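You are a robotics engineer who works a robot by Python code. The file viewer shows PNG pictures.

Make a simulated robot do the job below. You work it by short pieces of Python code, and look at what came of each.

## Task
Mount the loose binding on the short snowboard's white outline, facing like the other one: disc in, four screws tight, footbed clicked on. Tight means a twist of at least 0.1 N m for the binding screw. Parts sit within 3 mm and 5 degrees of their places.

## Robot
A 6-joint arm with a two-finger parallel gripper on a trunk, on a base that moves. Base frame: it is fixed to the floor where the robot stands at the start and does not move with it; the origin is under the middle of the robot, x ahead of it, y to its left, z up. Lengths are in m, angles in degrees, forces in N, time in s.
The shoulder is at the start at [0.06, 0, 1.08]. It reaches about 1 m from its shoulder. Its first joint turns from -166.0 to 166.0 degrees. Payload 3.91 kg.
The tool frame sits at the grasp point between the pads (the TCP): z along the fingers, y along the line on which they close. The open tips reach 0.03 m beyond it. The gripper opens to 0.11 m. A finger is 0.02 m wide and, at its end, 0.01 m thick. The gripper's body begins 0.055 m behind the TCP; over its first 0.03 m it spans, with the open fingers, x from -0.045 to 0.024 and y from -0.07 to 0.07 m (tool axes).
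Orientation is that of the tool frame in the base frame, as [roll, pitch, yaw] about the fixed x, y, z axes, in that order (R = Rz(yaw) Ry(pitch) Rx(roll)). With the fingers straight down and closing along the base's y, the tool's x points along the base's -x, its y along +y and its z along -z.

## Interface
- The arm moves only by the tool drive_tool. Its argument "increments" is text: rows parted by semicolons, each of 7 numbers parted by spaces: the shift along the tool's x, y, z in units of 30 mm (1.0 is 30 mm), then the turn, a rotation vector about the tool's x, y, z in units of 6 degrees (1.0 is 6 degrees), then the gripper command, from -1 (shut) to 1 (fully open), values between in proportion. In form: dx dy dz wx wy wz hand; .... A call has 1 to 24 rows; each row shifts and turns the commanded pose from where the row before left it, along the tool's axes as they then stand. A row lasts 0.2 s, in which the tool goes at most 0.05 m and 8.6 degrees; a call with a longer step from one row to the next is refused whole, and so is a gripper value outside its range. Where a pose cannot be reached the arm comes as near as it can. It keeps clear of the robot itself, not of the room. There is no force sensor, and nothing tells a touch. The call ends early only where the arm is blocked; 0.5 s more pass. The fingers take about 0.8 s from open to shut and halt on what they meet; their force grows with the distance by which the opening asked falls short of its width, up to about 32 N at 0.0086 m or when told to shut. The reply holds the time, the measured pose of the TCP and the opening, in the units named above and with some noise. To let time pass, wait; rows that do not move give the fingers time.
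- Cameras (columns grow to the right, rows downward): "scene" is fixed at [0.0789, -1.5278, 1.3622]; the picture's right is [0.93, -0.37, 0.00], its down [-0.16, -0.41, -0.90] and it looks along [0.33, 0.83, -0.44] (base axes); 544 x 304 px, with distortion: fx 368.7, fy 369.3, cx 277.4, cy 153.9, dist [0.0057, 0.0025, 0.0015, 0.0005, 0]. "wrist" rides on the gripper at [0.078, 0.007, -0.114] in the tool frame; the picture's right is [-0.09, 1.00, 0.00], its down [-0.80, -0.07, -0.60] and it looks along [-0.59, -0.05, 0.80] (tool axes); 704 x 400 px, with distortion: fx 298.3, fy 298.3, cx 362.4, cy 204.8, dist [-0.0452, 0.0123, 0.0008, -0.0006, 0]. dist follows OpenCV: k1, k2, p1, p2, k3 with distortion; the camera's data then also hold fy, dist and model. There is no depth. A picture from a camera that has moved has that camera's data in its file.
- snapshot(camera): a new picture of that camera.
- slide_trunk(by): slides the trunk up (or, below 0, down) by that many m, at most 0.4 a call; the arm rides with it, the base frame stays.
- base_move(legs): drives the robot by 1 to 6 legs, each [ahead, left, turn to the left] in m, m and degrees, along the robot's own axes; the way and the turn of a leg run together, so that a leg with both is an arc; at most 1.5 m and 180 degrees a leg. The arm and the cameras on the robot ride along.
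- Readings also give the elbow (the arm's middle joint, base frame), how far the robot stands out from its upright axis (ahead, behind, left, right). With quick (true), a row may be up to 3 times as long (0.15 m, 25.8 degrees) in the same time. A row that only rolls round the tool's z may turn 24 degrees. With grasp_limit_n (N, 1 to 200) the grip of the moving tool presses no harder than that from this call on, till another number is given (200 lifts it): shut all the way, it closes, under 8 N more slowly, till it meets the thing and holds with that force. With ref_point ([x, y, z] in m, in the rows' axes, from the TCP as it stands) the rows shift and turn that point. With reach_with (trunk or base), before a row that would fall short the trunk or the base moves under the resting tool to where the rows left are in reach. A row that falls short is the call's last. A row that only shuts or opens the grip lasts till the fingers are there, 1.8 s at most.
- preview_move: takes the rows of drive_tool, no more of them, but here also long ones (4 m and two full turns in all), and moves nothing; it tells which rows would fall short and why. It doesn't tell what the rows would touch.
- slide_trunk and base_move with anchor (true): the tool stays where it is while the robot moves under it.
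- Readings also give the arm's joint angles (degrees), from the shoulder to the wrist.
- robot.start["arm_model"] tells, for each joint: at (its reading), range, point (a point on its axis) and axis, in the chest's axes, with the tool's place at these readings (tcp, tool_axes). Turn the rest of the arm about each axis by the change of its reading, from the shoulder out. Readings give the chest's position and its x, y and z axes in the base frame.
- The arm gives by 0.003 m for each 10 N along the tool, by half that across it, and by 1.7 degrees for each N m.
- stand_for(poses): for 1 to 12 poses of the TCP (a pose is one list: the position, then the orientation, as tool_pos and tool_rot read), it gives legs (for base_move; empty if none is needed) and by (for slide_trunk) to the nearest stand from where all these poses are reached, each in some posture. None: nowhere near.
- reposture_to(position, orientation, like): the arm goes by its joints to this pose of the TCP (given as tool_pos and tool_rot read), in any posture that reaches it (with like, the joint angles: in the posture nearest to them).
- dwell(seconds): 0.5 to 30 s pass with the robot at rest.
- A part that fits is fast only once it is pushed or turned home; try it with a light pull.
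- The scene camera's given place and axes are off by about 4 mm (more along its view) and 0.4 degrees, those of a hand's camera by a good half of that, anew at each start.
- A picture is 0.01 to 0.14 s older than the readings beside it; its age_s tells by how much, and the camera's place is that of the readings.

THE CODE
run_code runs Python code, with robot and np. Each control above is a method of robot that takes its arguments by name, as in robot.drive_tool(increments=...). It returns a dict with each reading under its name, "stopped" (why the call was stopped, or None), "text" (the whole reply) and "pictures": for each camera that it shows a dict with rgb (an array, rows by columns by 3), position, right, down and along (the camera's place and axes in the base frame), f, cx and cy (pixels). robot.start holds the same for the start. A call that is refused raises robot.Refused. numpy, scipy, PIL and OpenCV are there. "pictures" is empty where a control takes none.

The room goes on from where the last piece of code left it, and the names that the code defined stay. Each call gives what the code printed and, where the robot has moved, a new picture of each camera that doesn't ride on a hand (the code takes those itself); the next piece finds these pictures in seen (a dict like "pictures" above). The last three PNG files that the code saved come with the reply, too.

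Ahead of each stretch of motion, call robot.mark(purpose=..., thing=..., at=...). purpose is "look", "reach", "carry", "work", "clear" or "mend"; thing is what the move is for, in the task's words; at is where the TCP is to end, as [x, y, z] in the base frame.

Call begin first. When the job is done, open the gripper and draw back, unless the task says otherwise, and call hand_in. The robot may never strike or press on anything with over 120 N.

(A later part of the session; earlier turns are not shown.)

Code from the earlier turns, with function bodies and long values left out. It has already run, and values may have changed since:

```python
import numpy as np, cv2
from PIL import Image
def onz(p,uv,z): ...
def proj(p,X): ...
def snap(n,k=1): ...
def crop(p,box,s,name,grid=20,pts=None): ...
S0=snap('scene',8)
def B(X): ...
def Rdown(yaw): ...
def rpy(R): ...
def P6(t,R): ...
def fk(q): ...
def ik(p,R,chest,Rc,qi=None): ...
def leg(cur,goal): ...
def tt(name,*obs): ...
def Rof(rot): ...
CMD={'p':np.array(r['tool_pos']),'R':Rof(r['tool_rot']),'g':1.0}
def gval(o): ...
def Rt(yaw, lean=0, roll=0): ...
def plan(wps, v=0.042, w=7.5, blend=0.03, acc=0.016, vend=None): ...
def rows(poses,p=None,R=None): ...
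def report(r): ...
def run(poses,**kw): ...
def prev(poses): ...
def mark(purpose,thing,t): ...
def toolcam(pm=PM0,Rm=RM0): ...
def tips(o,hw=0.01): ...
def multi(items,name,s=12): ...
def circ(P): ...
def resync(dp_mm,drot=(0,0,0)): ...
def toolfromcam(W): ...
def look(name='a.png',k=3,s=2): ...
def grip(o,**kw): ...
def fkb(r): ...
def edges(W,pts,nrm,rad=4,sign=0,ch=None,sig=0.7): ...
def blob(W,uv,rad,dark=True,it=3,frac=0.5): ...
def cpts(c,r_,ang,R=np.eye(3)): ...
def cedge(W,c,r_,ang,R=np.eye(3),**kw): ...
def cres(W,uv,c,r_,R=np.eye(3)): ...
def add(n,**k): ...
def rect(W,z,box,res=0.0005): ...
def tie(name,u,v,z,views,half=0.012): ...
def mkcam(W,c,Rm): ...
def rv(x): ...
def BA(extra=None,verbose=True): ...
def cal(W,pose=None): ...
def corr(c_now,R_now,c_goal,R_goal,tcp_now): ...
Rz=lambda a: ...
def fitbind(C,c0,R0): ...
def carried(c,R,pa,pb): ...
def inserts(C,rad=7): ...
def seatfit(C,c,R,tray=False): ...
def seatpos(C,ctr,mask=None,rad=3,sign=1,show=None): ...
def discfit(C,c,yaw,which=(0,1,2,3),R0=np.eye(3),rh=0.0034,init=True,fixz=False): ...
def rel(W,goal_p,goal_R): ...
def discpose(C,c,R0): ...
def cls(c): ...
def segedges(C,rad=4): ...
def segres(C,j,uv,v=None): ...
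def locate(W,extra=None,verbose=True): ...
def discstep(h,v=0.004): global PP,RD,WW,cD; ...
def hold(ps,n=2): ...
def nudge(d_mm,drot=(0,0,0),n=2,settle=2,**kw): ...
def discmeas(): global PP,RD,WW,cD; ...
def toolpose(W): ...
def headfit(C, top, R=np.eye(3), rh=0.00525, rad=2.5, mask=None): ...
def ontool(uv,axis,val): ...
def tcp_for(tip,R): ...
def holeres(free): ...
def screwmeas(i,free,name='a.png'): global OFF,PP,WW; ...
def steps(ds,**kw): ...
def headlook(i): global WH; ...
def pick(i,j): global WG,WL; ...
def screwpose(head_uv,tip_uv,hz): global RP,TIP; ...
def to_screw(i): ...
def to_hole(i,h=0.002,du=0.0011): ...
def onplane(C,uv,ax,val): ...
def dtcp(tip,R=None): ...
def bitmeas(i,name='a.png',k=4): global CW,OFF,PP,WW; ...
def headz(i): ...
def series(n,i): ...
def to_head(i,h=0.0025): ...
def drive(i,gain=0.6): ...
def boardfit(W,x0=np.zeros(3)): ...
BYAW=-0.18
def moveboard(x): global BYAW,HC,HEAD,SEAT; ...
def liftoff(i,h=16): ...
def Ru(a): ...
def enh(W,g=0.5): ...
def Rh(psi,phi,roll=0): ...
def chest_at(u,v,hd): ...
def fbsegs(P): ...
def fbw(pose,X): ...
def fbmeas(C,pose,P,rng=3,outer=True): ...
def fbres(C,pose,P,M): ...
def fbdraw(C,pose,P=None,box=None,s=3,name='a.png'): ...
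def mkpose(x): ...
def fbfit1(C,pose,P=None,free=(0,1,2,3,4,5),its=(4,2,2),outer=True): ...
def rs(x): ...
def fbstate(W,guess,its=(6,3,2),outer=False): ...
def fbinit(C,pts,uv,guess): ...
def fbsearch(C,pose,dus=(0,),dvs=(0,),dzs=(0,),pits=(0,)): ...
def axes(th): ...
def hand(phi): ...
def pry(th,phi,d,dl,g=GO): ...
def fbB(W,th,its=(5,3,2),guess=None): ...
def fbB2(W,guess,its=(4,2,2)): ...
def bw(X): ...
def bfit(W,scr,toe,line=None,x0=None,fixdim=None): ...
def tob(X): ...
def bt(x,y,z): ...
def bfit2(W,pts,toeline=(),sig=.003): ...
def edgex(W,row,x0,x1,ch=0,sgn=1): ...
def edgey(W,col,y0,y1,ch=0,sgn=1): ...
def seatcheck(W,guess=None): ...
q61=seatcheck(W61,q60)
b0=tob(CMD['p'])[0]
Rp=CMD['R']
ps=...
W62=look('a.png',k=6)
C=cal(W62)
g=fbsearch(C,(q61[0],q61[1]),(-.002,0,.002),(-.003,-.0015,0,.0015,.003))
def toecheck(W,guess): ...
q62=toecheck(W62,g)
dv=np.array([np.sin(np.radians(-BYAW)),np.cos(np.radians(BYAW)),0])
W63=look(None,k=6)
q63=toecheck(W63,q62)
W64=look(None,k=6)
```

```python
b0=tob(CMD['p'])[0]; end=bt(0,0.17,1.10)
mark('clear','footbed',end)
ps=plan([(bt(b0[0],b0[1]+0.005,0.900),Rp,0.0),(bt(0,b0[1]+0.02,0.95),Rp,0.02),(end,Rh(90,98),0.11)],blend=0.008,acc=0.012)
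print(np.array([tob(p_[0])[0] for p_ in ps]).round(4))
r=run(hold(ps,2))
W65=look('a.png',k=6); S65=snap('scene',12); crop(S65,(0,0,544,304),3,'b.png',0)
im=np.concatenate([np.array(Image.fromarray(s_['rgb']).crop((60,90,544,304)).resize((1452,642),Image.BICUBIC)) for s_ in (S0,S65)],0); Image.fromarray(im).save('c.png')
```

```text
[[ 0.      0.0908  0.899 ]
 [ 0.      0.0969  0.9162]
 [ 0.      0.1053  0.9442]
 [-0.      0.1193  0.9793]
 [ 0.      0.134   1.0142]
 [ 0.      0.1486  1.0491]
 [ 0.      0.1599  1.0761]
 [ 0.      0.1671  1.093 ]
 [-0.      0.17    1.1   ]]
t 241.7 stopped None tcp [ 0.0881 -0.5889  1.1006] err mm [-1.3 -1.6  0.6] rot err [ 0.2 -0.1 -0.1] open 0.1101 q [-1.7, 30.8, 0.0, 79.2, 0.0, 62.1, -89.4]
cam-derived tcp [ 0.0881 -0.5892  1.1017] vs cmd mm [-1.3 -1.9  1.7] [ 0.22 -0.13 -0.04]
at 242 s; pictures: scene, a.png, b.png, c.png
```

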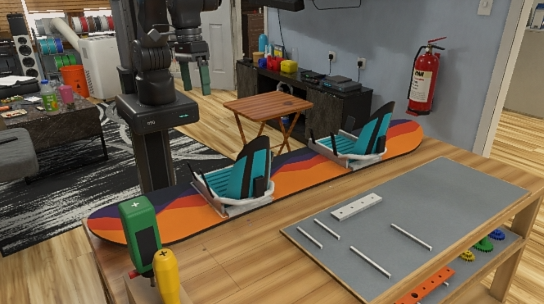

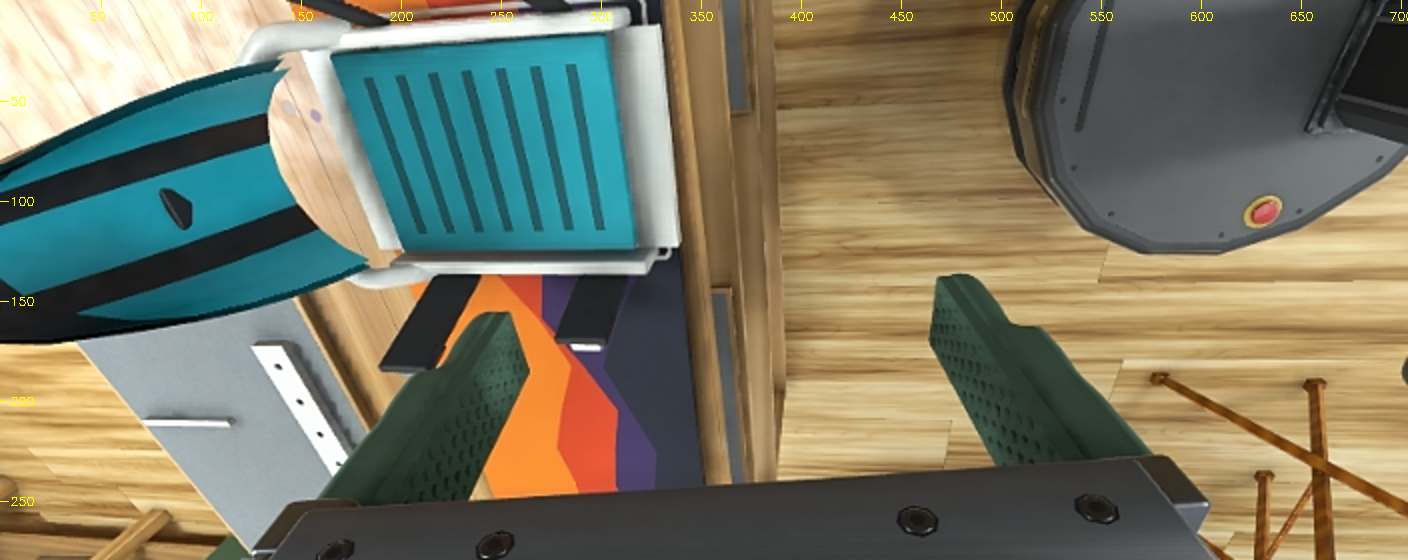

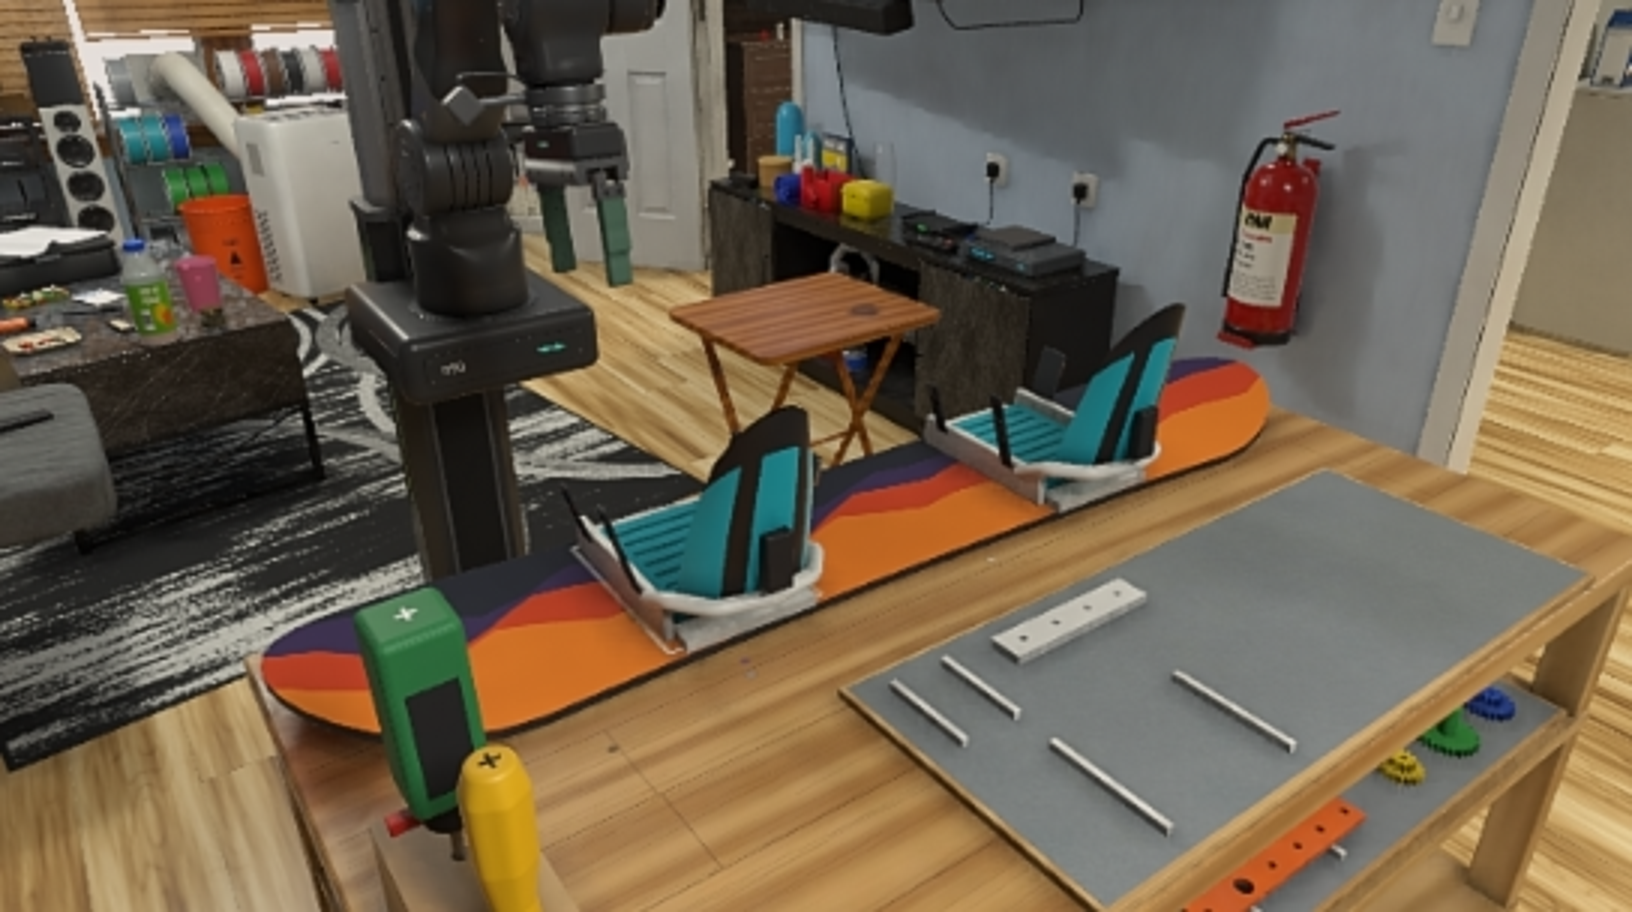

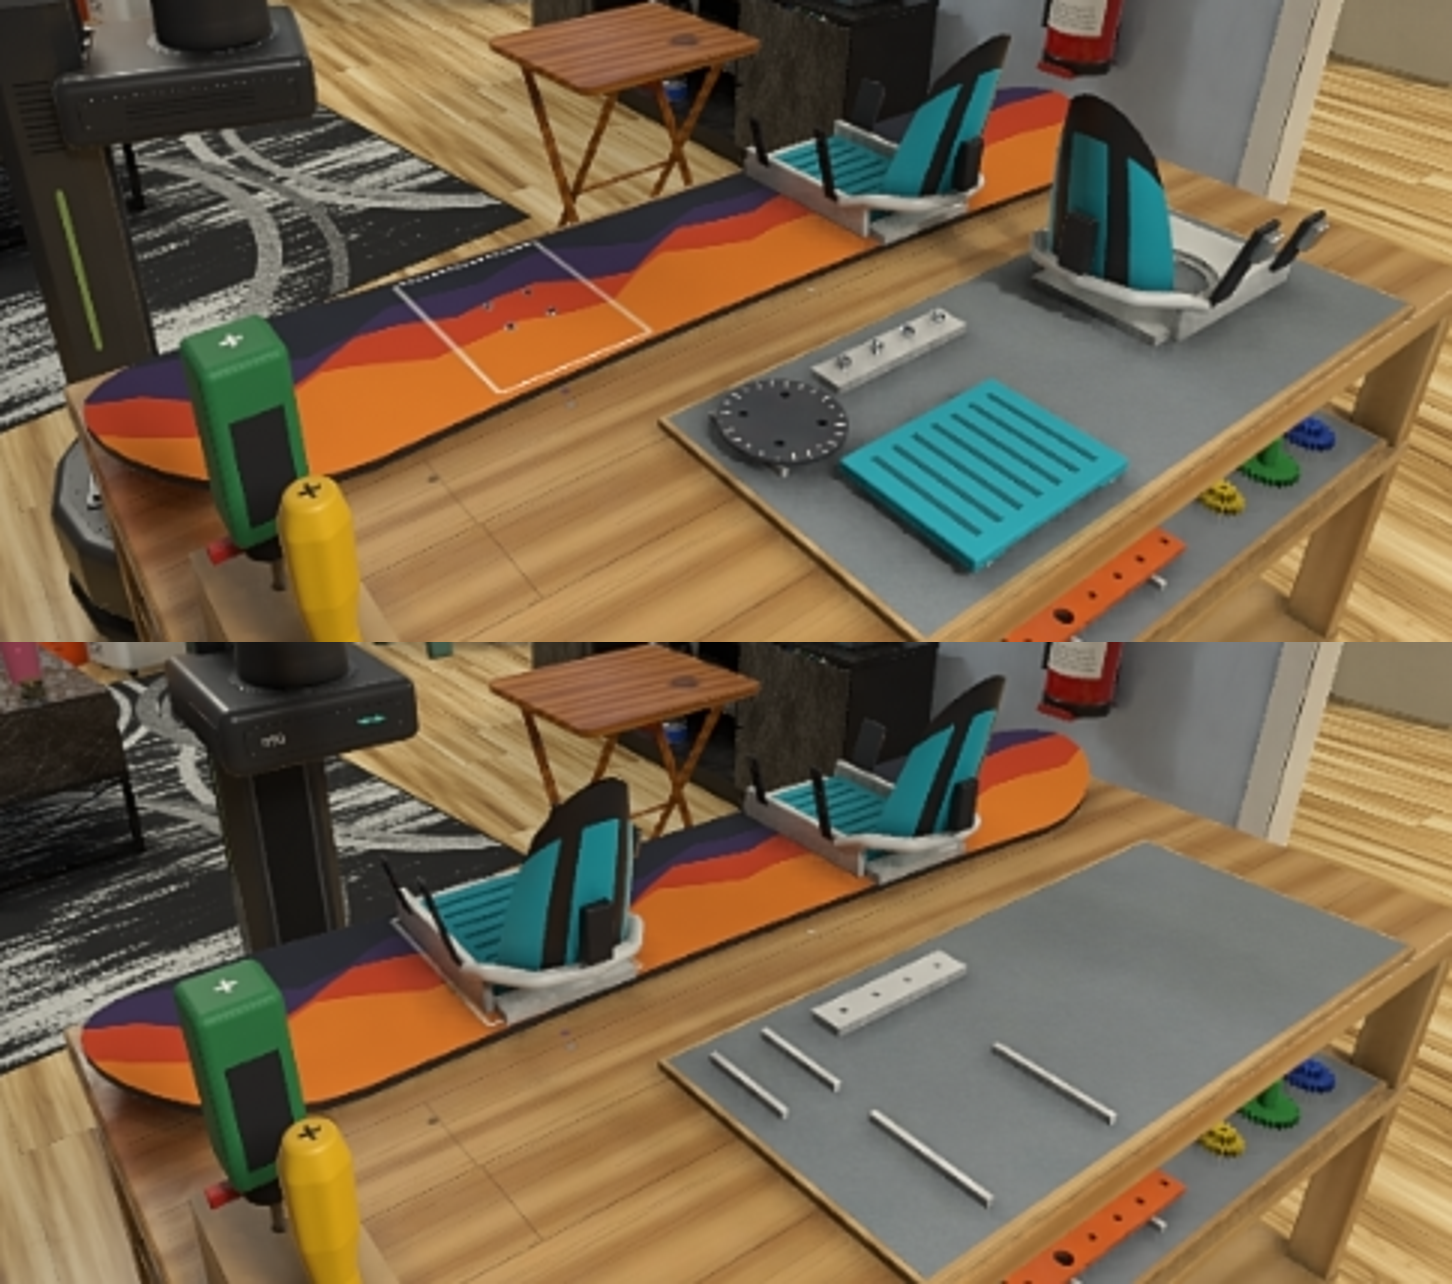

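Request:
hand_in()

```text
Handed in.
```

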